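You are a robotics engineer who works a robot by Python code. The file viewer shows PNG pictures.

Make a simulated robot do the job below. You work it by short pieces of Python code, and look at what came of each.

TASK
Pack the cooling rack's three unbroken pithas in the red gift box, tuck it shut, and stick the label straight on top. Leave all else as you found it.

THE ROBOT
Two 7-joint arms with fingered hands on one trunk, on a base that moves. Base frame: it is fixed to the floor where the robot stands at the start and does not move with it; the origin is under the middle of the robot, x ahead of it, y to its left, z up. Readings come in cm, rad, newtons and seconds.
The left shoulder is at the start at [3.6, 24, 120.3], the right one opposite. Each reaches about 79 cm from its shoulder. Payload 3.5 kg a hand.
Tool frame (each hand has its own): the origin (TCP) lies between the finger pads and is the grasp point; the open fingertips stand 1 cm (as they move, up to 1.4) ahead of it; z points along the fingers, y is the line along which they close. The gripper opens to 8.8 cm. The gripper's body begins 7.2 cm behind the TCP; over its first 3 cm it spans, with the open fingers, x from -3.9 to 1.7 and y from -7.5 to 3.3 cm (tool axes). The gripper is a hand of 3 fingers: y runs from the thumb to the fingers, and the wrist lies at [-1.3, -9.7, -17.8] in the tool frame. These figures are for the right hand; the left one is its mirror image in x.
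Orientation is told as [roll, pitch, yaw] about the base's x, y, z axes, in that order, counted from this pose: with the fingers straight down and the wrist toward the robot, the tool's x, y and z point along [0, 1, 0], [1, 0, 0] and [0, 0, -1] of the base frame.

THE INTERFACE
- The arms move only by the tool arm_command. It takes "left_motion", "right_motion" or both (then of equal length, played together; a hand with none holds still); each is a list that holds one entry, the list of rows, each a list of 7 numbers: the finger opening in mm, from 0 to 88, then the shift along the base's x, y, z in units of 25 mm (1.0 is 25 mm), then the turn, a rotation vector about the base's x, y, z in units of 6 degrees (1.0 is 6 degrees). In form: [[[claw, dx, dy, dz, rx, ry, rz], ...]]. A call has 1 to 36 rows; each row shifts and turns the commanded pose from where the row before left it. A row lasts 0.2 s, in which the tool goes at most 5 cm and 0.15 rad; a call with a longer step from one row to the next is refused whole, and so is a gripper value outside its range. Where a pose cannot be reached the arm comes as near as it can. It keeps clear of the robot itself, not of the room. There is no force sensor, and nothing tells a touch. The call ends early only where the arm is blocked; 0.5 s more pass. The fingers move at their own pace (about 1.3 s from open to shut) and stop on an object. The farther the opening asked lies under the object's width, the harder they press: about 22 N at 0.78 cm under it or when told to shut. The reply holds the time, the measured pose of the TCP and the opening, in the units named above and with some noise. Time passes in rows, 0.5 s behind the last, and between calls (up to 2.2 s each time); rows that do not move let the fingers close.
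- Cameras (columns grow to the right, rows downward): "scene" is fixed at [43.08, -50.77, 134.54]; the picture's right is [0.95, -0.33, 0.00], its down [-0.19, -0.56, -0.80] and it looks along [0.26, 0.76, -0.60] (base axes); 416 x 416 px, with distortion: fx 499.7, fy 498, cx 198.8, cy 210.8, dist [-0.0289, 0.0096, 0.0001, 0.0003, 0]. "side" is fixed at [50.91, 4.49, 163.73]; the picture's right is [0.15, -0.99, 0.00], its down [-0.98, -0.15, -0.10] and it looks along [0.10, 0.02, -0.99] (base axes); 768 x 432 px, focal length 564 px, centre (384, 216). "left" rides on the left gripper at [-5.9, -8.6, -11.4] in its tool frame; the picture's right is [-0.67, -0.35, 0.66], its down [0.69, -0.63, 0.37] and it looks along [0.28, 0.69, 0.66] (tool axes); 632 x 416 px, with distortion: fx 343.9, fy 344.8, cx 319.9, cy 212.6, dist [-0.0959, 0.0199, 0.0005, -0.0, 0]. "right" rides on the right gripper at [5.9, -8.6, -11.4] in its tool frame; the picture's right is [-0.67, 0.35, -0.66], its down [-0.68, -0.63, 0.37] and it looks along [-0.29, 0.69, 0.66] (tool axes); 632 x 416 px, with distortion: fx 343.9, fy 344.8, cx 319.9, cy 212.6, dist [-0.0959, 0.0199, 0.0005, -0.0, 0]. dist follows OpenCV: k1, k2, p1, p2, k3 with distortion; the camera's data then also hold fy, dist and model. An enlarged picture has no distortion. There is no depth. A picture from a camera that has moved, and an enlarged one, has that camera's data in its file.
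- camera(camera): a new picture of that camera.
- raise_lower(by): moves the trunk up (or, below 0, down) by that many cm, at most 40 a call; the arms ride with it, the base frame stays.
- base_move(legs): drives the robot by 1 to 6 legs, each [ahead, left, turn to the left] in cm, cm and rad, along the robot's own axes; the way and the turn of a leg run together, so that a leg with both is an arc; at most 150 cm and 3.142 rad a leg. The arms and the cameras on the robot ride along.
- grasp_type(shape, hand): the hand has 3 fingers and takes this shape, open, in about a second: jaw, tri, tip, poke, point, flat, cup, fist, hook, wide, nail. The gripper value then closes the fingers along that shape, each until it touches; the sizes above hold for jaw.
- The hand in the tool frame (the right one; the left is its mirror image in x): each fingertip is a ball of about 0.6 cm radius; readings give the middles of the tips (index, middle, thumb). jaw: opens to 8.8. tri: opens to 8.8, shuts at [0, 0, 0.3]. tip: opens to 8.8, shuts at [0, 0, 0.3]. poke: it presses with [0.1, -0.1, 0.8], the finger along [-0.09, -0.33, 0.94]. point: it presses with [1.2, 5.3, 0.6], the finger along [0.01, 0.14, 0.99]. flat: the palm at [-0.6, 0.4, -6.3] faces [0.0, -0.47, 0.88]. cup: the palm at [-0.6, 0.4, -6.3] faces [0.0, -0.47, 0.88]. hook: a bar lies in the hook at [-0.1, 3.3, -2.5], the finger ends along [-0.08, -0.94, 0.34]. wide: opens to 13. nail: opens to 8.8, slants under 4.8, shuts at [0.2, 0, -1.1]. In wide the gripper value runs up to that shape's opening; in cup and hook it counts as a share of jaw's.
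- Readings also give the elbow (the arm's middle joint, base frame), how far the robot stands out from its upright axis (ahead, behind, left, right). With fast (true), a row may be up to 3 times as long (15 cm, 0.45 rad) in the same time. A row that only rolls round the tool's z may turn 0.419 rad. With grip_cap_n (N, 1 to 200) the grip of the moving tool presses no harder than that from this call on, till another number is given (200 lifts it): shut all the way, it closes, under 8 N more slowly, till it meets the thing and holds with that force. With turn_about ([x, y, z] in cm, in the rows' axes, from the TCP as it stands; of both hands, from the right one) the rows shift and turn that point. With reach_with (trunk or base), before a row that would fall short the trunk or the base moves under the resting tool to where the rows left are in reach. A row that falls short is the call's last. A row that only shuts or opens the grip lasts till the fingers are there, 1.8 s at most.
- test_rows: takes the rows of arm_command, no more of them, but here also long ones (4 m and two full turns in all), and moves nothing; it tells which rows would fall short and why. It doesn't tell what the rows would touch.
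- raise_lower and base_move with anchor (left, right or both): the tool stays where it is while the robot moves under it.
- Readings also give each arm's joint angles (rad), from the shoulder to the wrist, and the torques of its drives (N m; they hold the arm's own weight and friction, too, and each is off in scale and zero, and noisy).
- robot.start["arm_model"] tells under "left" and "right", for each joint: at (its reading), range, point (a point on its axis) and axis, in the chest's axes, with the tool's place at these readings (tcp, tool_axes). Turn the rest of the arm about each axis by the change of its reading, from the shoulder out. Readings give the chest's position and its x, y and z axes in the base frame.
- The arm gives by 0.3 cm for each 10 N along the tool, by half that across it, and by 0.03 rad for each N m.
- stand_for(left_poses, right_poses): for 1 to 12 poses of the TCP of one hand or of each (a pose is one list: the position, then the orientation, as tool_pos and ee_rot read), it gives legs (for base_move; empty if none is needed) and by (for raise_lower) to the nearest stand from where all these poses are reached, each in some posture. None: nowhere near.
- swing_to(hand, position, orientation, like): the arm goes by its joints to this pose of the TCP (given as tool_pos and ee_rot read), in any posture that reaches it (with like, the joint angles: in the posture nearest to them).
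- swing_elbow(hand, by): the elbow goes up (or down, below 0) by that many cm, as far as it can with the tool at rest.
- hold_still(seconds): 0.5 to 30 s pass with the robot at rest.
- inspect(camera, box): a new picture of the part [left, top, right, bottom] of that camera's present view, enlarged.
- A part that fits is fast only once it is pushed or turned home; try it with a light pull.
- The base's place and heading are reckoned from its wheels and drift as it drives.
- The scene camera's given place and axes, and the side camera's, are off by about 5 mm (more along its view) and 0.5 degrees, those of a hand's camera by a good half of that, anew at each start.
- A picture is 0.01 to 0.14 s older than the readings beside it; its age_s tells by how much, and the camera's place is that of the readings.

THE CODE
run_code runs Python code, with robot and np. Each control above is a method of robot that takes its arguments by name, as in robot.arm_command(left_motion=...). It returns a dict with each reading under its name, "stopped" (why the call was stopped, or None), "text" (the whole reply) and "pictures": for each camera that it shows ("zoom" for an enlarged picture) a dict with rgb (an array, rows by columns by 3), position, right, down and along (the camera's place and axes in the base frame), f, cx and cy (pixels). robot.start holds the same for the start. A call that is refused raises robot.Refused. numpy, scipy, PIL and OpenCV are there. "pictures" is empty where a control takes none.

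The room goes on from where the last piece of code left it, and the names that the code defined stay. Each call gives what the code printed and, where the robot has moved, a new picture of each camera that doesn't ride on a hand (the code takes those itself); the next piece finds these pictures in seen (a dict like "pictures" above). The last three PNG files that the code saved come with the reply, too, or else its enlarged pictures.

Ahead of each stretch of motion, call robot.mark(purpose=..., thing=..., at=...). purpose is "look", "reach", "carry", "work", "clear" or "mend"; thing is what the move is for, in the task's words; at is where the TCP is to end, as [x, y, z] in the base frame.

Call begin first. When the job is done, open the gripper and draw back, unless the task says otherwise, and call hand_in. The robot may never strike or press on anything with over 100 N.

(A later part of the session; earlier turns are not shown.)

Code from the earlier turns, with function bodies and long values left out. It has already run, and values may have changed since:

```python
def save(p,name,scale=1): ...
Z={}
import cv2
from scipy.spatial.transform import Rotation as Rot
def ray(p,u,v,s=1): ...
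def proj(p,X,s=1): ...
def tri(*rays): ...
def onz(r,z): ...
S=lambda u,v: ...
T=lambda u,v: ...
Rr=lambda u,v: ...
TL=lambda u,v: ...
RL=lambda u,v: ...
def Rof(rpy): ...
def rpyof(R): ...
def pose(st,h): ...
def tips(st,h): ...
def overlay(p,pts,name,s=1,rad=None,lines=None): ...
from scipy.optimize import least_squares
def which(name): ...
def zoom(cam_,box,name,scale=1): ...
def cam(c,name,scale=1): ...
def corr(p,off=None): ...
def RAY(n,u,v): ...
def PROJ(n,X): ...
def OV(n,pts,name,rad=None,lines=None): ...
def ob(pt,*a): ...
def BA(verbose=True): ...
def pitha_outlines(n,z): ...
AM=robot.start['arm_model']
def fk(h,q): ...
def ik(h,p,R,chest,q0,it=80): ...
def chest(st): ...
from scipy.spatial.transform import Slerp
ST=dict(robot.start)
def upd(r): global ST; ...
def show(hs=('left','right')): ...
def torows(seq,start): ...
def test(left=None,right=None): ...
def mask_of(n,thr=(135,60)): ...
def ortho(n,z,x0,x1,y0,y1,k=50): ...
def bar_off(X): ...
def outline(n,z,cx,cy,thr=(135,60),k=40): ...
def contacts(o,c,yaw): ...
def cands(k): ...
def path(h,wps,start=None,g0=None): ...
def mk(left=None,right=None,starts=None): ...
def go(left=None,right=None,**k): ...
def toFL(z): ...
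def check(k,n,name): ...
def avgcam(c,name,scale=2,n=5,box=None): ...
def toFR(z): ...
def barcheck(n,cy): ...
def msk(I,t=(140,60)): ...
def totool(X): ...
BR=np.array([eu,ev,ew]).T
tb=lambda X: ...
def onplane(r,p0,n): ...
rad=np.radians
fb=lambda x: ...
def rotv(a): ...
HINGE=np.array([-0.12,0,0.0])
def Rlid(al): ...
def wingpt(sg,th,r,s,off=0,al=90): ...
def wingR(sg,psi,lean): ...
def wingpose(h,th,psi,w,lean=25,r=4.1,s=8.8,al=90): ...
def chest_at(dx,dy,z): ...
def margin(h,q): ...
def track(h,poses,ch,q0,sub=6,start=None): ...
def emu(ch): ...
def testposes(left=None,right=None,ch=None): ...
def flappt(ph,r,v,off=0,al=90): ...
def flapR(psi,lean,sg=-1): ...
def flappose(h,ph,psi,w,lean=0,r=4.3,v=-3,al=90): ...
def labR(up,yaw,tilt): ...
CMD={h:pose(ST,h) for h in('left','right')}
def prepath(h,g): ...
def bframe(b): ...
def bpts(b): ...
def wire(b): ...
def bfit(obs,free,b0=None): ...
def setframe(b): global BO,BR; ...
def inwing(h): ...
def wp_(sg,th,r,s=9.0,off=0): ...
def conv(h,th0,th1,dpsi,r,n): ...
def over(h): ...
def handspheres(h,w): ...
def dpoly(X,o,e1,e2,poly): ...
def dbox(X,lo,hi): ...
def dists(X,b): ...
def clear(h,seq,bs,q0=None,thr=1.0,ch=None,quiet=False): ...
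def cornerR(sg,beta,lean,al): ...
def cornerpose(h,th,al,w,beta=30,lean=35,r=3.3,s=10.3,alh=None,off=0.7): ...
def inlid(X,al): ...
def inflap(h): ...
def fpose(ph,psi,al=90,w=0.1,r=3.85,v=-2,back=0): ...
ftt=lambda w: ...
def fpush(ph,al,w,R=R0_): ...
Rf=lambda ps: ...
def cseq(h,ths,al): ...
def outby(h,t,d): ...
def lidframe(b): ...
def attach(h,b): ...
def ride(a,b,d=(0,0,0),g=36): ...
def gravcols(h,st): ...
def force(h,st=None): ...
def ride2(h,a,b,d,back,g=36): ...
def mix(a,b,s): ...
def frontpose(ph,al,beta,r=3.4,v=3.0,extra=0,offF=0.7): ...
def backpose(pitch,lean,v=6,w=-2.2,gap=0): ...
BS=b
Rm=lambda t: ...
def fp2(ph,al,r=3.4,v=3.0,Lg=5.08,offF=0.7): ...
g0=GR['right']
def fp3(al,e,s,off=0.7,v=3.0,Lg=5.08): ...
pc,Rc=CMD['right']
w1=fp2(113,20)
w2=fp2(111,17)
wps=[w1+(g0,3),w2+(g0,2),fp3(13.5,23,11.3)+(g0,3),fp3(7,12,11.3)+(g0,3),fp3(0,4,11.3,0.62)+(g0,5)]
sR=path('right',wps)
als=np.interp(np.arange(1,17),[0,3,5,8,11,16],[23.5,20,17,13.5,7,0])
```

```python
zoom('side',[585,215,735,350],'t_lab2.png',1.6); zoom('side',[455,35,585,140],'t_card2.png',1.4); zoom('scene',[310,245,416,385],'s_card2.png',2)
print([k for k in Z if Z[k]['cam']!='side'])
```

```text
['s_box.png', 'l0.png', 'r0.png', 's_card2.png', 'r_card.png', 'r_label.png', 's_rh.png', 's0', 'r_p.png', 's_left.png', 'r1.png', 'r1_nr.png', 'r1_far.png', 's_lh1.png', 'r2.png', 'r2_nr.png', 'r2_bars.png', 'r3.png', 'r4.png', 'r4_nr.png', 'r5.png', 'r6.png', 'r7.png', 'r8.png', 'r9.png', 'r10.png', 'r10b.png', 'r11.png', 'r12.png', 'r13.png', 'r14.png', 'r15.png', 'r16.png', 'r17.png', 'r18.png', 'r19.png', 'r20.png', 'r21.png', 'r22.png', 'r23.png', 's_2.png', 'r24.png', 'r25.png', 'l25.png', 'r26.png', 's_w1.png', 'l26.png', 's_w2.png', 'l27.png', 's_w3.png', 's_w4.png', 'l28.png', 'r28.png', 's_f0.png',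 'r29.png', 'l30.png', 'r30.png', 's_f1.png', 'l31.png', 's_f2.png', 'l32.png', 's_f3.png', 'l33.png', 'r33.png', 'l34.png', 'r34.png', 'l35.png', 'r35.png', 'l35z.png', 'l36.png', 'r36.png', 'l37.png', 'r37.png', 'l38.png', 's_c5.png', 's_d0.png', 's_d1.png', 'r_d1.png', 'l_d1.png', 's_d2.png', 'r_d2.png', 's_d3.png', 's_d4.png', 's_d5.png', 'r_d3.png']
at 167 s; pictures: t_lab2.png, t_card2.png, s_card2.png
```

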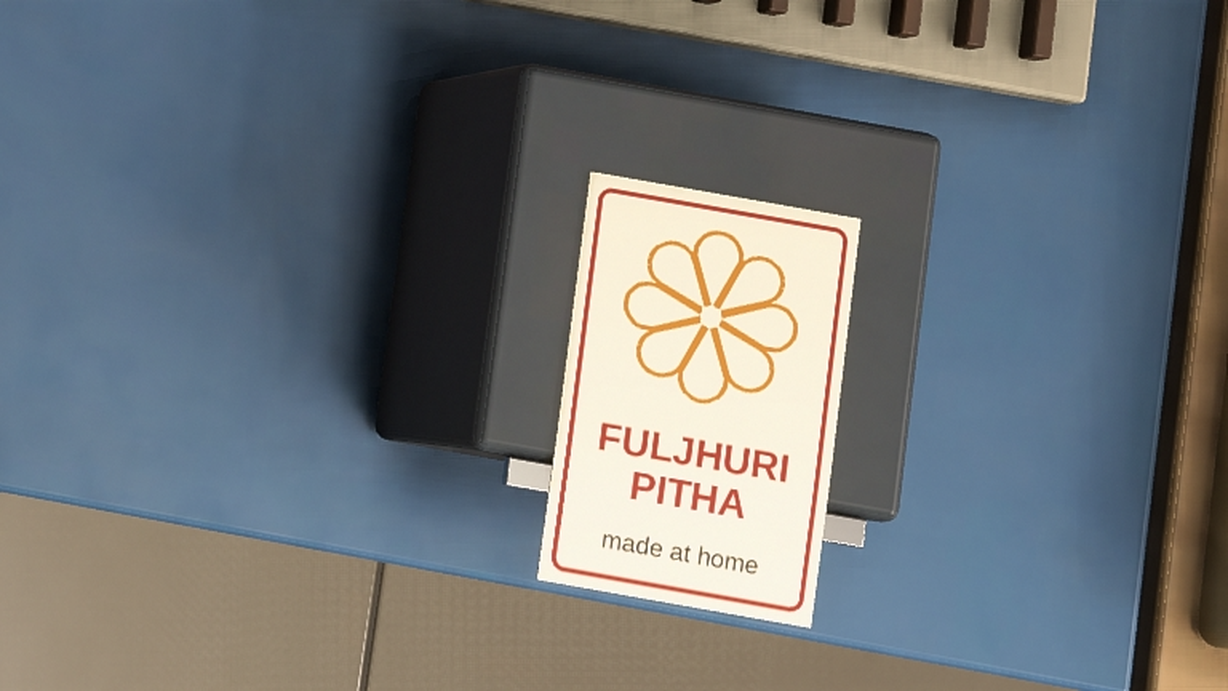

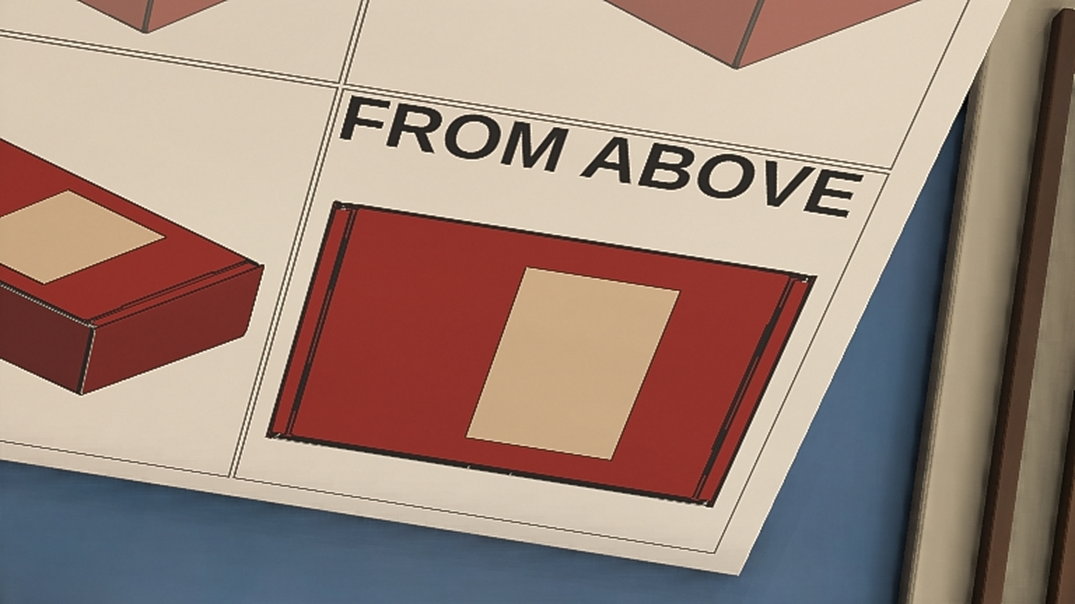

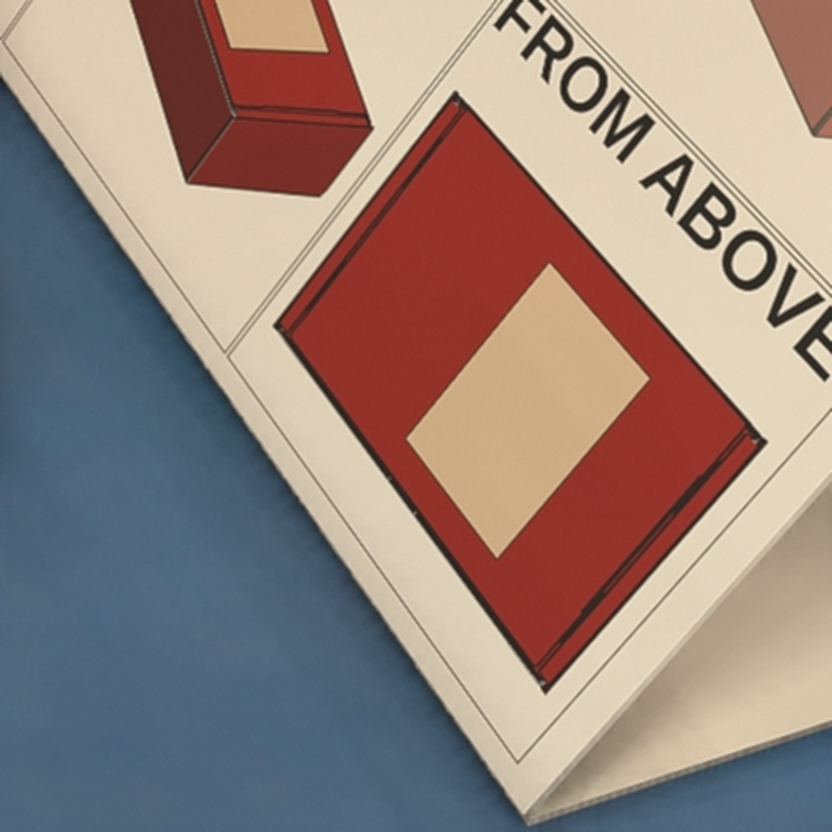

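```python
Lc={'FL':(590,172),'FR':(861,219),'NR':(810,628),'NL':(537,579)}
for z in(83.5,):
    for k,(u,v) in Lc.items(): print(k,onz(RAY('t_lab2.png',u,v),z).round(2))
    for k,(u,v) in {'barL0':(509,458),'barL1':(506,485),'barR0':(867,521),'barR1':(863,547),'dFL':(525,64),'dFR':(941,135),'dNR':(897,522),'dNL':(478,452)}.items(): print(k,onz(RAY('t_lab2.png',u,v),z).round(2))
# card homography
for src,lab in (([(333,201),(816,276),(712,507),(267,436)],[(526,267),(680,291),(612,460),(467,437)]),([(456,93),(767,441),(547,692),(274,326)],[(549,263),(650,379),(497,559),(406,438)])):
    H=cv2.getPerspectiveTransform(np.float32(src),np.float32([(0,11.6),(0,-11.6),(-15.3,-11.6),(-15.3,11.6)]))
    X=cv2.perspectiveTransform(np.float32([lab]),H)[0]; print(X.round(2),X.mean(0))
save(Z['r_label.png'],'o1.png',1.5); save(Z['r0.png'],'o2.png',1.5); print(Z['r_label.png']['position'])
```

```text
FL [ 60.21 -32.17  83.5 ]
FR [ 60.05 -39.83  83.5 ]
NR [ 48.62 -39.5   83.5 ]
NL [ 48.81 -31.89  83.5 ]
barL0 [ 51.98 -30.77  83.5 ]
barL1 [ 51.23 -30.77  83.5 ]
barR0 [ 51.76 -40.79  83.5 ]
barR1 [ 51.03 -40.74  83.5 ]
dFL [ 62.95 -30.05  83.5 ]
dFR [ 62.74 -41.84  83.5 ]
dNR [ 51.86 -41.62  83.5 ]
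dNL [ 52.01 -29.9   83.5 ]
[[ -2.09   1.7 ]
 [ -2.09  -5.77]
 [-13.24  -5.8 ]
 [-13.24   1.67]] [-7.67 -2.05]
[[ -2.12   1.81]
 [ -2.12  -5.72]
 [-13.31  -5.71]
 [-13.26   1.81]] [-7.7  -1.95]
[ 36.94  -4.73 104.96]
at 167 s; pictures: o1.png, o2.png
```

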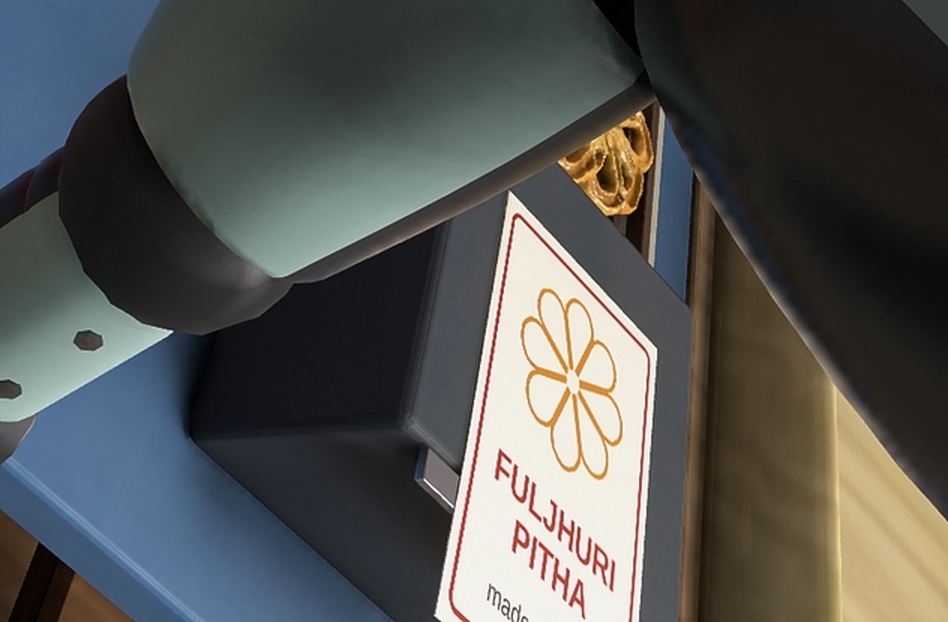

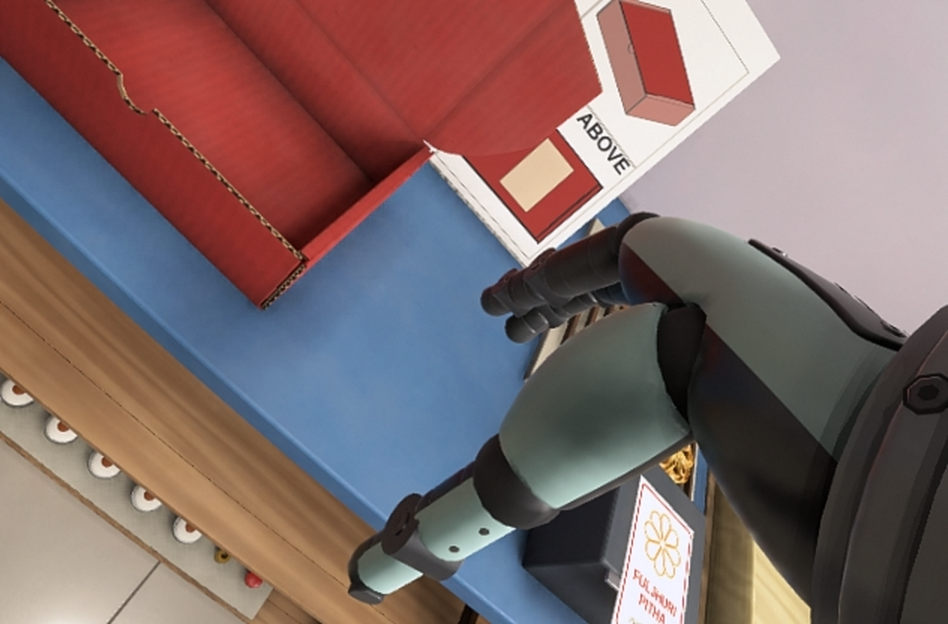

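```python
BS=dict(BS,x=68.2,y=4.5,yaw=0.1,al=0,fl=90,wl=90,wr=90)
G=np.array([49.98,-35.73,83.5]); RG=labR(1,30,0); pG=G-RG@np.array([0,0,0.3])
pPre=pG-np.array([3.6,1.2,0])
pc,Rc=CMD['right']
wps=[(pc+np.array([-0.5,-1.5,3.5]),Rc,38,3),(np.array([50,-19,90.]),labR(1,18,45),34,8),(pPre+np.array([-0.6,1.5,1.2]),labR(1,29,6),30,7),(pPre,RG,30,3)]
sR=path('right',wps)
qn=clear('right',sR,BS,thr=1.5); print(qn)
s2=path('right',[(pG,RG,30,4)],start=(pPre,RG),g0=30)
qn=clear('right',s2,BS,q0=qn,thr=1.0)
test(right=sR+s2)
```

```text
right ikerr 21.95 margin 0.03 elbow [ 13.29 -45.32  98.64] {'th_tip/front': (1.04, 0), 'idx_tip/lid': (0.6, 0), 'idx/lid': (1.06, 0), 'mid_tip/lid': (0.6, 0), 'mid/lid': (1.04, 0), 'th_tip/lid': (1.25, 0), 'th_tip/flap': (1.25, 0)}
[ 0.1   1.2  -0.82  1.32 -1.57 -1.97  2.97]
right ikerr 21.79 margin 0.03 elbow [ 15.96 -44.64  97.85] {'th_tip/disp': (0.81, 3)}
right_motion 25 max step 3.96 max turn 0.101
right hand would fall short: row 14, 15, 16, 17, 18, 19, 20, 21 (row 14: joint 7 at its end (1 is at the shoulder); short by 1.8 cm and 0.052 rad; another posture of the arm reaches the last pose; with reach_with the robot looks for a place from which the rows are in reach)
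right fingertips at the last pose, as now bent (base frame): [[49.8, -35.2, 86.0], [50.4, -36.5, 86.0], [49.9, -35.7, 81.0]]
at 169 s; pictures: scene, side
```

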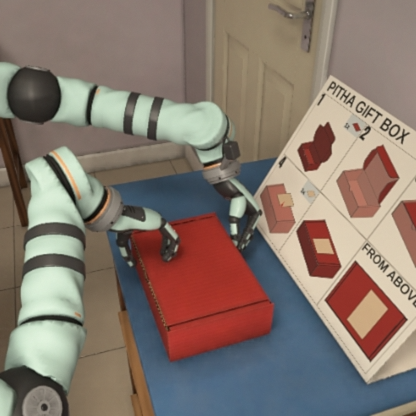

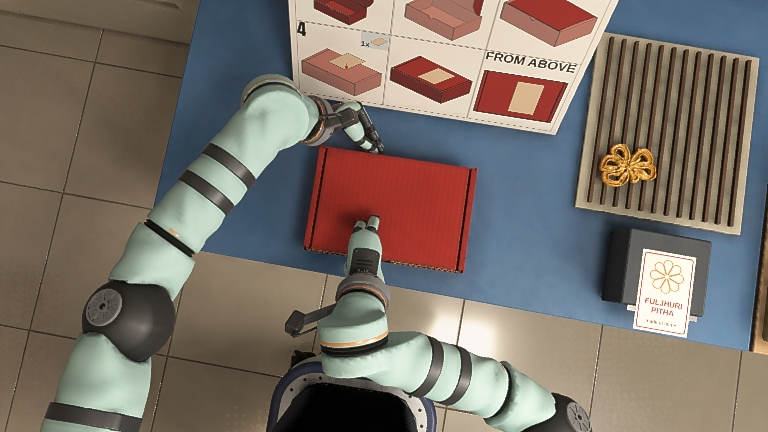

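```python
print(AM['right']['range'])
qq=np.array(ST['right_joint angles'])
for p_,R_,g_ in sR:
    qq,e,pts=ik('right',p_,R_,chest(ST),qq,it=40); print(qq.round(2),round(e,2),pts[3].round(1))
rng=np.random.default_rng(0); rg=np.array(AM['right']['range'])
def sols(h,p,R,n=60):
    out=[]
    rg=np.array(AM[h]['range'])
    for i in range(n):
        q,e,pts=ik(h,p,R,chest(ST),rng.uniform(rg[:,0],rg[:,1]),it=120)
        if e<0.1: out.append((q,pts[3],margin(h,q)))
    return sorted(out,key=lambda t:(t[0][0]>0,t[0][5]>0,t[1][2]))
for q,el,mg in sols('right',pG,RG): print(q.round(2),el.round(1),round(mg,2))
```

```text
[[-1.15192, 2.96706], [-0.40143, 2.56563], [-2.56563, 2.56563], [0.03491, 2.51327], [-2.86234, 2.86234], [-2.86234, 2.86234], [-3.00197, 3.00197]]
[ 0.94  0.28 -0.87  1.84  0.88 -2.15  1.88] 0.01 [ 35.1 -19.8  91.7]
[ 0.94  0.27 -0.83  1.88  0.92 -2.23  1.89] 0.0 [ 35.2 -19.8  91.7]
[ 0.93  0.28 -0.8   1.92  0.97 -2.29  1.9 ] 0.0 [ 35.1 -20.   91.6]
[ 0.9   0.36 -0.83  2.03  0.87 -2.19  1.89] 0.0 [ 34.5 -22.7  91.5]
[ 0.85  0.48 -0.84  2.15  0.77 -2.08  1.86] 0.01 [ 33.5 -26.4  91.7]
[ 0.79  0.63 -0.85  2.27  0.66 -1.92  1.84] 0.01 [ 31.8 -31.   92.5]
[ 0.72  0.81 -0.85  2.36  0.52 -1.72  1.82] 0.01 [ 29.2 -35.9  94.1]
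[ 0.61  1.   -0.83  2.43  0.33 -1.48  1.84] 0.02 [ 25.6 -40.5  96.6]
[ 0.47  1.18 -0.78  2.45  0.1  -1.23  1.9 ] 0.0 [ 21.6 -44.1  99.6]
[ 0.3   1.3  -0.69  2.43 -0.19 -1.01  2.05] 0.0 [ 17.7 -46.2 102.2]
[ 0.11  1.36 -0.57  2.38 -0.52 -0.85  2.26] 0.0 [ 14.3 -47.1 103.5]
[-0.07  1.35 -0.44  2.3  -0.9  -0.74  2.52] 0.0 [ 11.2 -47.2 103.6]
[-0.2   1.31 -0.35  2.19 -1.32 -0.72  2.87] 0.0 [  8.7 -47.  103.2]
[-0.23  1.34 -0.39  2.06 -1.57 -0.89  2.97] 4.86 [  8.4 -47.1 103.8]
[-0.13  1.41 -0.59  1.93 -1.58 -1.2   2.97] 9.6 [ 10.3 -47.6 105.3]
[-0.05  1.41 -0.72  1.78 -1.58 -1.44  2.97] 13.22 [ 11.4 -47.5 104.8]
[ 0.01  1.37 -0.8   1.64 -1.57 -1.64  2.97] 16.27 [ 12.  -47.1 103.3]
[ 0.05  1.3  -0.82  1.51 -1.57 -1.8   2.97] 18.88 [ 12.4 -46.5 101.4]
[ 0.07  1.27 -0.83  1.44 -1.57 -1.86  2.97] 20.06 [ 12.7 -46.1 100.5]
[ 0.09  1.23 -0.83  1.37 -1.57 -1.92  2.97] 21.15 [ 13.1 -45.7  99.5]
[ 0.1   1.2  -0.82  1.32 -1.57 -1.97  2.97] 21.95 [ 13.3 -45.3  98.6]
[ 0.32  0.16  0.99  1.16  2.83 -1.93 -1.2 ] [ 17.9 -24.5  82.7] 0.03
[ 0.31  0.16  0.98  1.16  2.83 -1.92 -1.21] [ 17.8 -24.6  82.7] 0.03
[ 0.31  0.16  0.98  1.16  2.83 -1.92 -1.21] [ 17.8 -24.6  82.7] 0.03
[ 0.31  0.16  0.98  1.16  2.83 -1.92 -1.21] [ 17.8 -24.6  82.7] 0.03
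[ 0.44  0.09  1.23  1.16  2.73 -2.12 -1.03] [ 20.9 -22.6  83.1] 0.14
[ 0.51  0.07  1.38  1.16  2.69 -2.25 -0.92] [ 22.8 -21.7  83.6] 0.17
[ 0.54  0.07  1.43  1.16  2.68 -2.3  -0.87] [ 23.5 -21.5  83.9] 0.18
[ 0.6   0.06  1.54  1.16  2.67 -2.41 -0.78] [ 24.9 -21.1  84.4] 0.19
[ 0.07  0.53  0.25  1.14 -2.83 -1.59 -1.76] [ 11.8 -33.7  85.8] 0.03
[ 0.74  0.08  1.8   1.16  2.76 -2.78 -0.46] [ 28.3 -20.8  86.2] 0.08
[ 0.75  0.08  1.81  1.16  2.77 -2.81 -0.44] [ 28.4 -20.8  86.3] 0.05
[ 0.76  0.08  1.83  1.16  2.79 -2.83 -0.42] [ 28.6 -20.8  86.4] 0.03
[ 0.76  0.08  1.83  1.16  2.79 -2.83 -0.42] [ 28.6 -20.8  86.4] 0.03
[ 0.76  0.08  1.83  1.16  2.79 -2.83 -0.42] [ 28.6 -20.8  86.4] 0.03
[ 0.79  1.17 -1.88  1.16 -0.64 -2.55 -1.95] [ 25.5 -42.9 100.8] 0.31
[ 0.83  1.16 -1.96  1.16 -0.54 -2.62 -1.89] [ 26.2 -42.7 101. ] 0.24
[ 0.3   0.17  0.95  1.16 -1.51  1.9   0.69] [ 17.4 -24.9  82.7] 0.57
[ 0.33  0.15  1.01  1.16 -1.59  1.94  0.69] [ 18.1 -24.4  82.7] 0.55
[ 0.22  0.24  0.77  1.15 -1.28  1.78  0.66] [ 15.4 -26.9  82.9] 0.64
[ 0.21  0.25  0.74  1.15 -1.25  1.77  0.65] [ 15.1 -27.2  83. ] 0.66
[ 0.53  0.07  1.4   1.16 -2.11  2.27  0.6 ] [ 23.2 -21.6  83.8] 0.47
[ 0.57  0.06  1.48  1.16 -2.22  2.35  0.56] [ 24.2 -21.3  84.1] 0.47
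[ 0.58  0.06  1.5   1.16 -2.25  2.37  0.55] [ 24.4 -21.2  84.2] 0.46
[ 0.61  0.06  1.56  1.16 -2.34  2.44  0.51] [ 25.2 -21.1  84.6] 0.43
[ 0.62  0.06  1.57  1.16 -2.35  2.44  0.51] [ 25.3 -21.1  84.6] 0.42
[ 0.05  0.67  0.03  1.14 -0.37  1.58  0.28] [ 11.6 -36.7  87.8] 1.07
[ 0.23  1.07 -0.78  1.15  0.26  1.87 -0.25] [ 16.1 -43.2  95.3] 1.0
[ 0.37  1.15 -1.11  1.16  0.38  2.04 -0.42] [ 18.8 -43.9  97.5] 0.82
[ 0.46  1.18 -1.27  1.16  0.42  2.13 -0.5 ] [ 20.2 -44.   98.4] 0.73
[ 0.47  1.18 -1.29  1.16  0.42  2.14 -0.51] [ 20.4 -44.   98.5] 0.72
[ 0.63  1.19 -1.59  1.16  0.46  2.33 -0.67] [ 23.  -43.7  99.8] 0.54
at 169 s; pictures: none, as the robot has not moved
```

```python
def fkb(h,q):
    cp,cR=chest(ST); x,Rx,pts,axs=fk(h,q); return cp+cR@x,cR@Rx,pts@cR.T+cp
qA=np.array([0.93,0.28,-0.8,1.92,0.97,-2.29,1.9]); qA,e,_=ik('right',sR[2][0],sR[2][1],chest(ST),qA)
for seed in([0.05,0.67,0.03,1.14,-0.37,1.58,0.28],[0.23,1.07,-0.78,1.15,0.26,1.87,-0.25],[0.12,0.9,-0.4,1.15,0,1.7,0]):
    qC,e,pts=ik('right',pPre,RG,chest(ST),np.array(seed)); print('qC',qC.round(2),e,pts[3])
    for t in np.linspace(0,1,11):
        x,Rx,pts=fkb('right',qA+(qC-qA)*t); print('  ',round(t,1),x.round(1),Rx[:,2].round(2),Rx[:,1].round(2),pts[3].round(0),pts[5].round(0))
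```

```text
qC [-0.05  0.68  0.06  1.2  -0.37  1.63  0.27] 0.004146681237614728 [  8.64 -37.25  88.42]
   0.0 [53.8  6.  86.9] [ 0.07  0.   -1.  ] [1.   0.   0.07] [ 35. -20.  92.] [ 43.   5. 104.]
   0.1 [56.1  5.9 83.7] [ 0.02  0.22 -0.98] [ 1.   -0.04  0.01] [ 33. -22.  90.] [ 46.   1. 101.]
   0.2 [59.3  4.6 81.7] [ 0.07  0.4  -0.91] [ 1.   -0.08  0.04] [ 31. -24.  89.] [48. -3. 97.]
   0.3 [62.7  1.5 80.4] [ 0.19  0.53 -0.83] [ 0.98 -0.12  0.14] [ 28. -26.  87.] [50. -8. 93.]
   0.4 [65.4 -3.3 79.7] [ 0.34  0.59 -0.73] [ 0.94 -0.17  0.3 ] [ 26. -28.  87.] [ 50. -13.  89.]
   0.5 [66.5 -9.2 79.5] [ 0.51  0.59 -0.63] [ 0.85 -0.21  0.48] [ 23. -30.  86.] [ 50. -19.  85.]
   0.6 [ 65.9 -15.6  79.7] [ 0.65  0.56 -0.51] [ 0.71 -0.22  0.66] [ 20. -32.  86.] [ 48. -25.  82.]
   0.7 [ 63.2 -21.8  80.2] [ 0.76  0.53 -0.39] [ 0.55 -0.19  0.82] [ 17. -33.  86.] [ 45. -30.  79.]
   0.8 [ 58.8 -27.5  81. ] [ 0.83  0.5  -0.25] [ 0.36 -0.13  0.92] [ 14. -35.  86.] [ 41. -36.  76.]
   0.9 [ 53.  -32.5  82. ] [ 0.86  0.49 -0.12] [ 0.17 -0.05  0.98] [ 11. -36.  87.] [ 37. -42.  75.]
   1.0 [ 46.1 -37.1  83.5] [ 0.87  0.5  -0.  ] [0. 0. 1.] [  9. -37.  88.] [ 31. -47.  74.]
qC [ 0.12  1.11 -0.76  1.21  0.23  1.94 -0.3 ] 0.005130121336983916 [ 13.75 -44.07  96.33]
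   0.0 [53.8  6.  86.9] [ 0.07  0.   -1.  ] [1.   0.   0.07] [ 35. -20.  92.] [ 43.   5. 104.]
   0.1 [54.2  6.2 81.7] [-0.04  0.15 -0.99] [ 1.    0.07 -0.03] [ 33. -23.  91.] [45.  2. 99.]
   0.2 [55.3  5.6 77.9] [-0.06  0.3  -0.95] [ 0.99  0.14 -0.02] [ 32. -26.  90.] [47. -2. 95.]
   0.3 [56.8  3.9 75.3] [-0.02  0.44 -0.9 ] [0.98 0.19 0.08] [ 29. -29.  89.] [48. -7. 90.]
   0.4 [58.2  0.8 73.7] [ 0.09  0.54 -0.84] [0.95 0.21 0.24] [ 27. -32.  89.] [ 48. -12.  86.]
   0.5 [59.  -3.7 73.1] [ 0.24  0.61 -0.75] [0.88 0.19 0.43] [ 25. -34.  90.] [ 47. -17.  82.]
   0.6 [58.8 -9.3 73.4] [ 0.4   0.65 -0.65] [0.76 0.15 0.63] [ 22. -37.  90.] [ 45. -23.  78.]
   0.7 [ 57.3 -15.6  74.7] [ 0.56  0.65 -0.52] [0.6  0.11 0.79] [ 20. -39.  91.] [ 42. -29.  76.]
   0.8 [ 54.5 -22.5  76.8] [ 0.7   0.62 -0.36] [0.4  0.07 0.91] [ 18. -41.  93.] [ 39. -35.  74.]
   0.9 [ 50.7 -29.7  79.8] [ 0.8   0.57 -0.18] [0.19 0.04 0.98] [ 16. -43.  94.] [ 35. -41.  73.]
   1.0 [ 46.1 -37.1  83.5] [ 0.87  0.5  -0.  ] [0. 0. 1.] [ 14. -44.  96.] [ 31. -47.  74.]
qC [-0.01  0.94 -0.36  1.2   0.01  1.75 -0.04] 0.007113834877618064 [ 10.48 -41.75  92.85]
   0.0 [53.8  6.  86.9] [ 0.07  0.   -1.  ] [1.   0.   0.07] [ 35. -20.  92.] [ 43.   5. 104.]
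   0.1 [55.   5.9 82.4] [-0.02  0.18 -0.98] [ 1.    0.02 -0.02] [ 33. -23.  90.] [ 46.   1. 100.]
   0.2 [57.   4.8 79.2] [-0.02  0.35 -0.94] [ 1.    0.04 -0.01] [ 31. -25.  89.] [48. -3. 96.]
   0.3 [59.3  2.5 77. ] [ 0.06  0.48 -0.88] [0.99 0.04 0.09] [ 29. -28.  88.] [49. -8. 91.]
   0.4 [61.3 -1.4 75.7] [ 0.19  0.57 -0.8 ] [0.97 0.03 0.25] [ 26. -30.  88.] [ 49. -13.  87.]
   0.5 [62.3 -6.5 75.1] [ 0.35  0.61 -0.71] [0.9  0.   0.44] [ 23. -33.  88.] [ 48. -18.  83.]
   0.6 [ 62.  -12.4  75.4] [ 0.5   0.61 -0.61] [ 0.78 -0.02  0.63] [ 21. -35.  88.] [ 46. -24.  80.]
   0.7 [ 60.  -18.7  76.4] [ 0.65  0.59 -0.48] [ 0.61 -0.03  0.79] [ 18. -37.  89.] [ 43. -30.  77.]
   0.8 [ 56.5 -25.   78.1] [ 0.76  0.56 -0.33] [ 0.41 -0.02  0.91] [ 15. -39.  90.] [ 40. -36.  75.]
   0.9 [ 51.8 -31.1  80.5] [ 0.83  0.53 -0.17] [ 0.2  -0.    0.98] [ 13. -40.  91.] [ 36. -42.  74.]
   1.0 [ 46.1 -37.1  83.5] [ 0.87  0.5  -0.  ] [0. 0. 1.] [ 10. -42.  93.] [ 31. -47.  74.]
at 169 s; pictures: none, as the robot has not moved
```

```python
from scipy.interpolate import CubicSpline
qC,e,pts=ik('right',pPre,RG,chest(ST),np.array([0.05,0.67,0.03,1.14,-0.37,1.58,0.28]))
def design(pm1,pm2):
    ts=[0,0.33,0.66,1]; Q=[qA]
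    for t,pm in((0.33,pm1),(0.66,pm2)):
        q0_=qA+(qC-qA)*t
        f_=lambda d: np.r_[fkb('right',q0_+np.r_[d,0,0,0])[0]-pm,2*d]
        d=least_squares(f_,np.zeros(4)).x; Q.append(q0_+np.r_[d,0,0,0])
    Q.append(qC); return CubicSpline(ts,np.array(Q),bc_type='natural')
cs=design(np.array([53,-7,91.]),np.array([50,-24,89.5]))
N=20; tt=np.linspace(0,1,N+1)[1:]; ts_=0.5*tt+0.5*np.sin(tt*np.pi/2)
seq=[]
for t in ts_:
    x,Rx,pts=fkb('right',cs(t)); seq.append((x,Rx,38-8*t))
seq[-1]=(pPre,RG,30)
sR=path('right',[(sR[2][0],sR[2][1],38,3)])+seq
qq=np.array(ST['right_joint angles'])
for p_,R_,g_ in sR:
    qq,e,pts=ik('right',p_,R_,chest(ST),qq,it=40); print(p_.round(1),R_[:,2].round(2),qq.round(2),round(e,2),pts[3].round(1))
qn=clear('right',sR,BS,thr=2.0)
test(right=sR+s2)
```

```text
[54.1  7.1 84.4] [ 0.07  0.   -1.  ] [ 0.94  0.28 -0.86  1.86  0.89 -2.17  1.88] 0.02 [ 35.1 -20.   91.6]
[53.9  6.5 85.8] [ 0.07  0.   -1.  ] [ 0.93  0.28 -0.82  1.9   0.93 -2.23  1.89] 0.0 [ 35.1 -20.   91.6]
[53.8  6.1 86.9] [ 0.07  0.   -1.  ] [ 0.93  0.28 -0.8   1.92  0.97 -2.29  1.9 ] 0.0 [ 35.1 -20.   91.6]
[53.9  3.6 86.2] [ 0.07  0.18 -0.98] [ 0.84  0.43 -0.75  2.03  0.91 -2.01  1.85] 0.01 [ 33.4 -25.1  91.1]
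[54.   0.9 86.5] [ 0.12  0.33 -0.94] [ 0.74  0.57 -0.7   2.13  0.82 -1.74  1.79] 0.01 [ 30.9 -29.8  90.9]
[53.9 -1.6 87.7] [ 0.2   0.44 -0.87] [ 0.63  0.68 -0.63  2.21  0.71 -1.48  1.73] 0.01 [ 27.7 -33.7  90.9]
[53.6 -4.1 89.2] [ 0.29  0.52 -0.8 ] [ 0.51  0.78 -0.56  2.28  0.58 -1.23  1.67] 0.01 [ 24.4 -36.7  91.3]
[53.2 -6.4 90.7] [ 0.38  0.58 -0.72] [ 0.38  0.85 -0.49  2.32  0.44 -0.99  1.63] 0.01 [ 20.9 -38.9  91.6]
[52.8 -8.8 91.8] [ 0.47  0.61 -0.64] [ 0.25  0.87 -0.4   2.33  0.27 -0.77  1.61] 0.01 [ 17.3 -40.   91.6]
[ 52.5 -11.5  92.3] [ 0.55  0.62 -0.56] [ 0.11  0.85 -0.3   2.31  0.1  -0.56  1.58] 0.01 [ 13.6 -40.   90.9]
[ 52.1 -14.6  92.2] [ 0.63  0.61 -0.48] [-0.01  0.78 -0.19  2.27 -0.07 -0.35  1.55] 0.01 [  9.9 -39.   89.8]
[ 51.6 -17.8  91.7] [ 0.7   0.58 -0.42] [-0.11  0.69 -0.09  2.21 -0.22 -0.13  1.49] 0.01 [  6.7 -37.   88.5]
[ 50.9 -20.9  90.7] [ 0.75  0.55 -0.36] [-0.18  0.58  0.01  2.14 -0.34  0.08  1.4 ] 0.01 [  4.3 -34.6  87.3]
[ 50.2 -23.7  89.6] [ 0.8   0.51 -0.32] [-0.21  0.49  0.1   2.05 -0.42  0.29  1.29] 0.01 [  3.  -32.4  86.3]
[ 49.5 -26.1  88.4] [ 0.83  0.48 -0.27] [-0.21  0.42  0.17  1.95 -0.48  0.5   1.17] 0.0 [  2.6 -30.9  85.6]
[ 48.9 -28.1  87.3] [ 0.85  0.47 -0.23] [-0.2   0.39  0.23  1.85 -0.52  0.68  1.06] 0.0 [  2.9 -30.1  85.2]
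[ 48.4 -29.8  86.3] [ 0.87  0.46 -0.19] [-0.18  0.38  0.27  1.75 -0.55  0.86  0.94] 0.0 [  3.6 -30.   84.9]
[ 48.  -31.3  85.5] [ 0.87  0.46 -0.15] [-0.15  0.39  0.3   1.64 -0.58  1.02  0.84] 0.0 [  4.4 -30.2  84.8]
[ 47.6 -32.6  84.8] [ 0.88  0.47 -0.12] [-0.12  0.4   0.31  1.54 -0.6   1.17  0.75] 0.0 [  5.4 -30.7  84.8]
[ 47.2 -33.8  84.3] [ 0.88  0.48 -0.08] [-0.09  0.43  0.33  1.44 -0.63  1.31  0.66] 0.0 [  6.4 -31.4  84.9]
[ 46.9 -35.   83.9] [ 0.87  0.48 -0.05] [-0.06  0.45  0.33  1.35 -0.65  1.43  0.59] 0.0 [  7.3 -32.   85.1]
[ 46.5 -36.1  83.6] [ 0.87  0.49 -0.02] [-0.04  0.47  0.34  1.27 -0.68  1.54  0.52] 0.0 [  8.2 -32.7  85.4]
[ 46.1 -37.1  83.5] [0.87 0.5  0.  ] [-0.01  0.5   0.34  1.2  -0.7   1.64  0.47] 0.0 [  9.1 -33.3  85.6]
right ikerr 0.02 margin 0.19 elbow [  9.07 -33.28  85.6 ] {'th_tip/front': (1.28, 0), 'th/front': (1.78, 0), 'idx_tip/lid': (0.87, 0), 'idx/lid': (1.33, 0), 'mid_tip/lid': (0.87, 0), 'mid/lid': (1.31, 0), 'th_tip/lid': (1.47, 0), 'th/lid': (1.93, 0), 'th_tip/flap': (1.47, 0), 'th/flap': (1.93, 0), 'th_tip/label': (0.8, 17), 'th/label': (1.08, 17), 'mid_tip/label': (1.94, 20)}
right_motion 27 max step 3.33 max turn 0.184
every row is in reach
right fingertips at the last pose, as now bent (base frame): [[49.7, -35.2, 86.0], [50.3, -36.5, 86.0], [49.9, -35.7, 81.0]]
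at 171 s; pictures: scene, side
```

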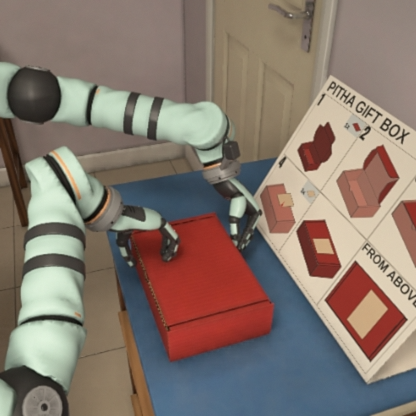

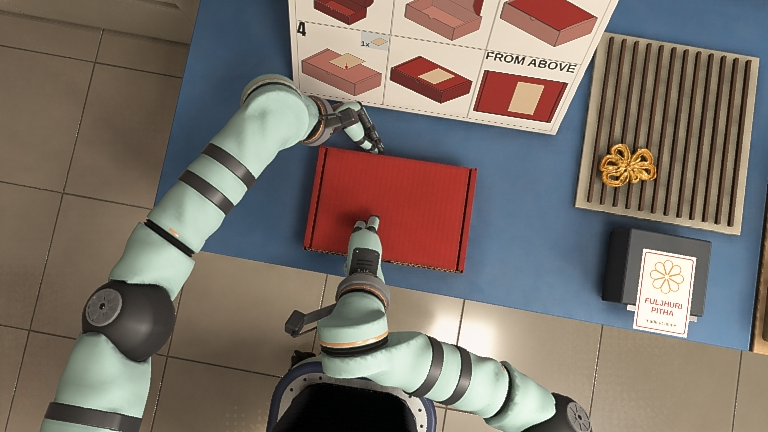

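```python
Rs_=[s_[1] for s_ in sR]
wps=[((54,5.0,86.5),Slerp([0,1],Rot.from_matrix([Rs_[2],Rs_[3]]))([0.7]).as_matrix()[0],38,3),((53.6,-4.1,89.8),Rs_[6],38,5),((52.1,-14.6,91.3),Rs_[10],38,4),((48.5,-26.5,88),Rs_[14],34,4),((46.4,-33.8,84.4),Rs_[19],30,4),(pPre,RG,30,3)]
sP=path('right',wps)
qn=clear('right',sP,BS,thr=1.8); print(qn)
# later carry
tilt=15; far=np.array([68.2-2.0,4.5-2.0,82.85]); RP=labR(1,30,tilt); pP=far-10.15*np.array([np.cos(rad(tilt)),0,-np.sin(rad(tilt))])-RP@np.array([0,0,0.3]); print(pP)
s3=path('right',[(pG+np.array([-0.5,0,3]),RG,0,4),((52,-18,90),labR(1,30,8),0,7),(pP+np.array([0,0,3]),RP,0,7),(pP,RP,0,3)],start=(pG,RG),g0=0)
qn=clear('right',s2,BS,q0=qn,thr=0.5); qn=clear('right',s3,dict(BS,nolabel=1),q0=qn,thr=1.5); print(qn)
test(right=sP+s2[1::2]+s3[3::2])
```

```text
right ikerr 0.01 margin 0.19 elbow [  9.24 -32.75  85.29] {'th_tip/front': (0.93, 0), 'th/front': (1.4, 0), 'idx_tip/lid': (0.49, 0), 'idx/lid': (0.94, 0), 'mid_tip/lid': (0.43, 0), 'mid/lid': (0.86, 0), 'th_tip/lid': (1.16, 0), 'th/lid': (1.57, 0), 'th_tip/flap': (1.16, 0), 'th/flap': (1.57, 0), 'th_tip/label': (1.71, 18)}
[-0.    0.47  0.37  1.2  -0.74  1.65  0.49]
[56.14  2.35 85.54]
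right ikerr 0.02 margin 0.87 elbow [ 12.16 -32.42  85.02] {}
right ikerr 0.02 margin 0.25 elbow [ 11.19 -13.05  81.81] {'idx_tip/disp': (1.33, 0), 'mid_tip/disp': (0.78, 0), 'mid/disp': (1.31, 0), 'th_tip/disp': (0.88, 0), 'th/disp': (1.37, 0), 'th/lid': (0.83, 20), 'th/flap': (0.83, 20), 'th/front': (0.84, 20), 'th_tip/lid': (1.47, 20)}
[ 0.08 -0.15 -0.17  1.68 -0.9   0.54  0.67]
right_motion 34 max step 7.7 max turn 0.124
every row is in reach
right fingertips at the last pose, as now bent (base frame): [[56.8, 3.0, 88.6], [57.4, 1.8, 88.4], [55.7, 2.5, 83.7]]
at 173 s; pictures: scene, side
```

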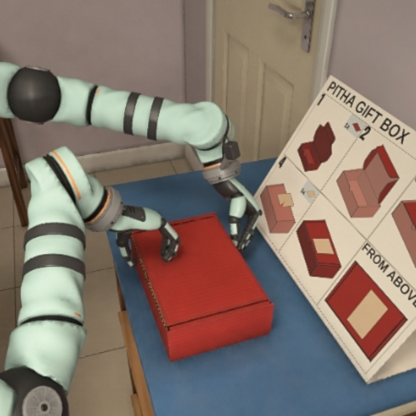

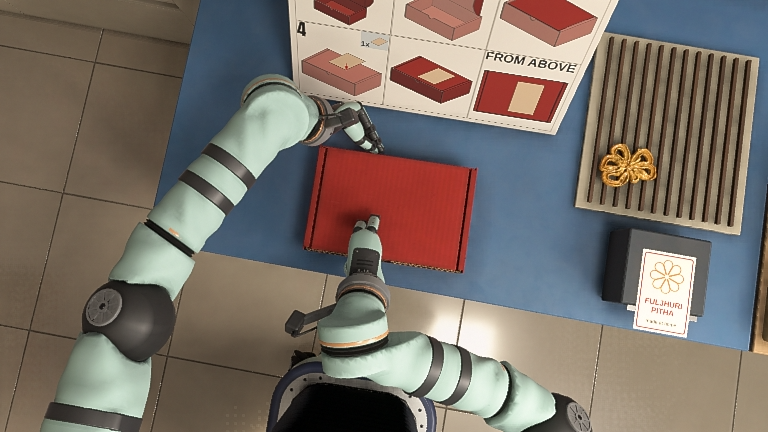

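```python
robot.mark(purpose='reach',thing='label',at=[round(float(x),1) for x in pG])
r=go(right=sP)
zoom('scene',[110,190,300,380],'s_e0.png',2); zoom('side',[560,215,760,400],'t_e0.png',1.4); cam('right','r_e0.png',1.5)
```

```text
right err [-0.15 -0.06  0.03] [0.22 0.01 0.08]
right [45.97, -37.14, 83.53] [2.05, -1.567, -1.525] w 2.99 q [-0.02  0.5   0.34  1.22 -0.69  1.63  0.47] elb [8.58, -33.19, 85.44] tips [[0.55, 2.14, 0.28], [-0.88, 2.06, 0.29], [0.13, -2.21, 0.27]]
t 178.7 stopped None chest [7.38, 5.91, 112.18] [0.9848, 0.0001, -0.1739] base [4.71, 6.11, 0.001]
at 180 s; pictures: scene, side, s_e0.png, t_e0.png, r_e0.png
```

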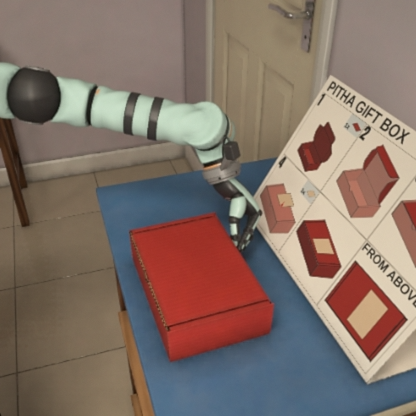

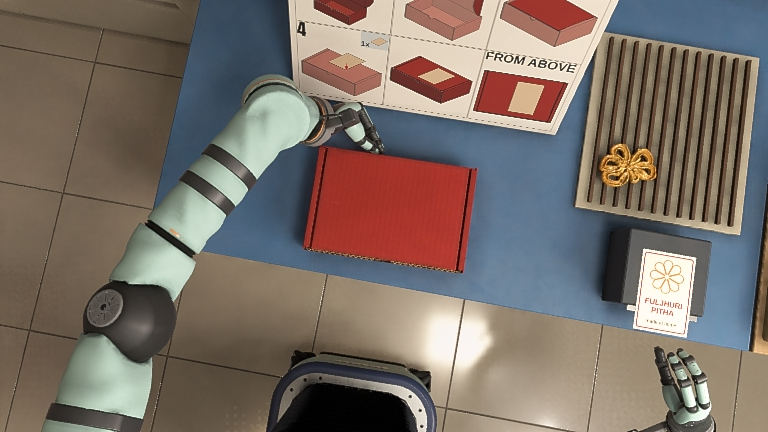

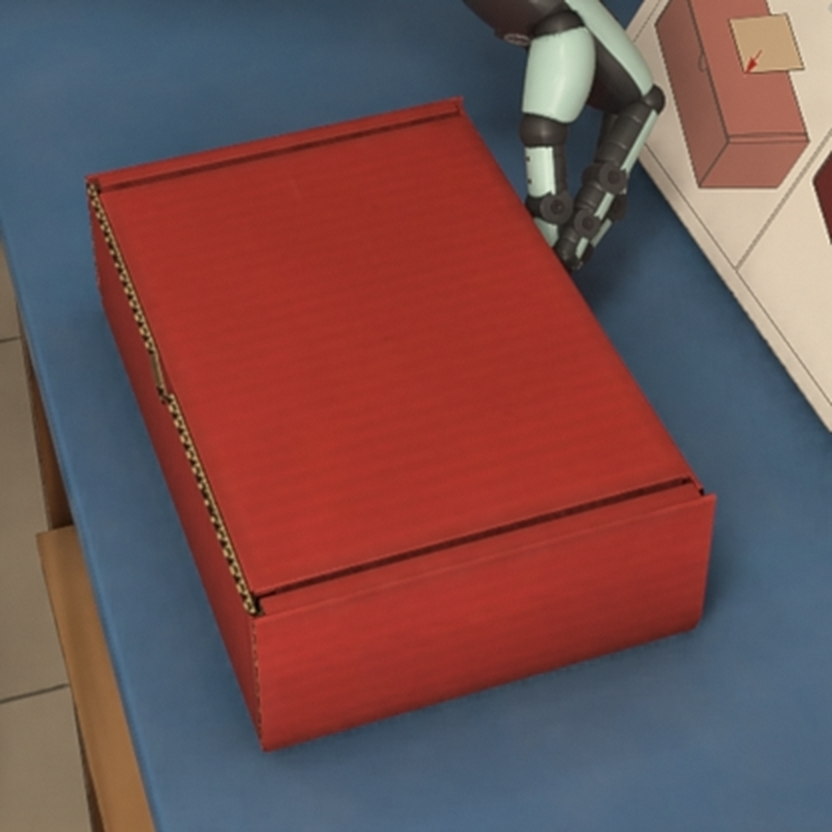

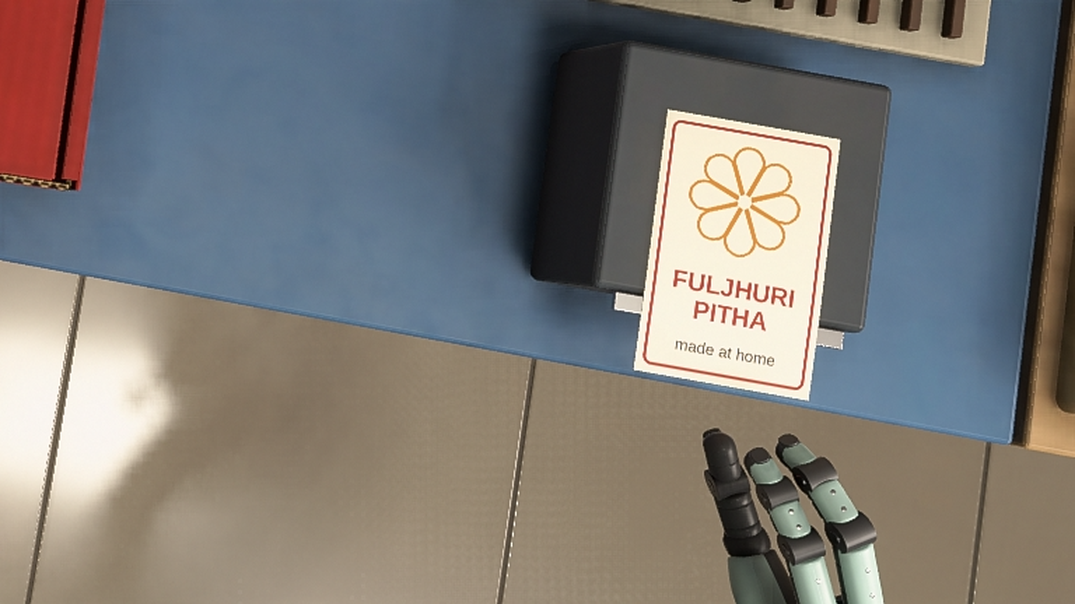

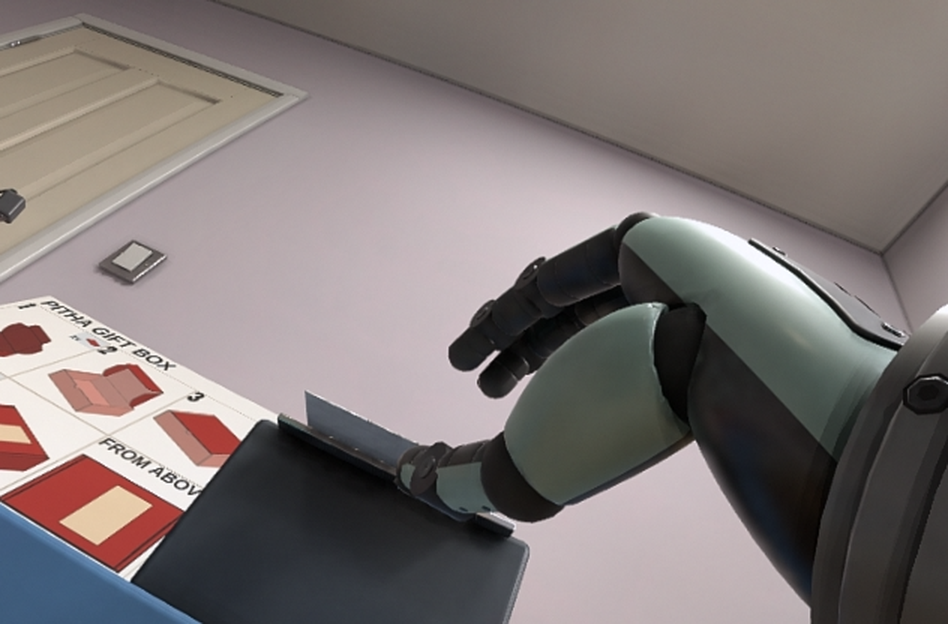

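```python
zoom('right',[170,235,350,365],'r_e1.png',1.8)
print(tri(RAY('r_e0.png',304,390),RAY('t_e0.png',634,371)))
print(tri(RAY('r_e0.png',279,414),RAY('t_e0.png',614,309)))
T=tips(ST,'right'); print(T.round(2))
OV('t_e0.png',T,'o1.png',rad=0.6); OV('r_e0.png',T,'o2.png',rad=0.6)
```

```text
(array([ 48.74, -31.93,  83.28]), [0.09, 0.09])
(array([ 51.24, -30.78,  83.28]), [0.09, 0.09])
[[ 45.94 -36.53  85.67]
 [ 46.66 -37.76  85.59]
 [ 46.14 -36.88  81.32]]
at 182 s; pictures: r_e1.png, o1.png, o2.png
```

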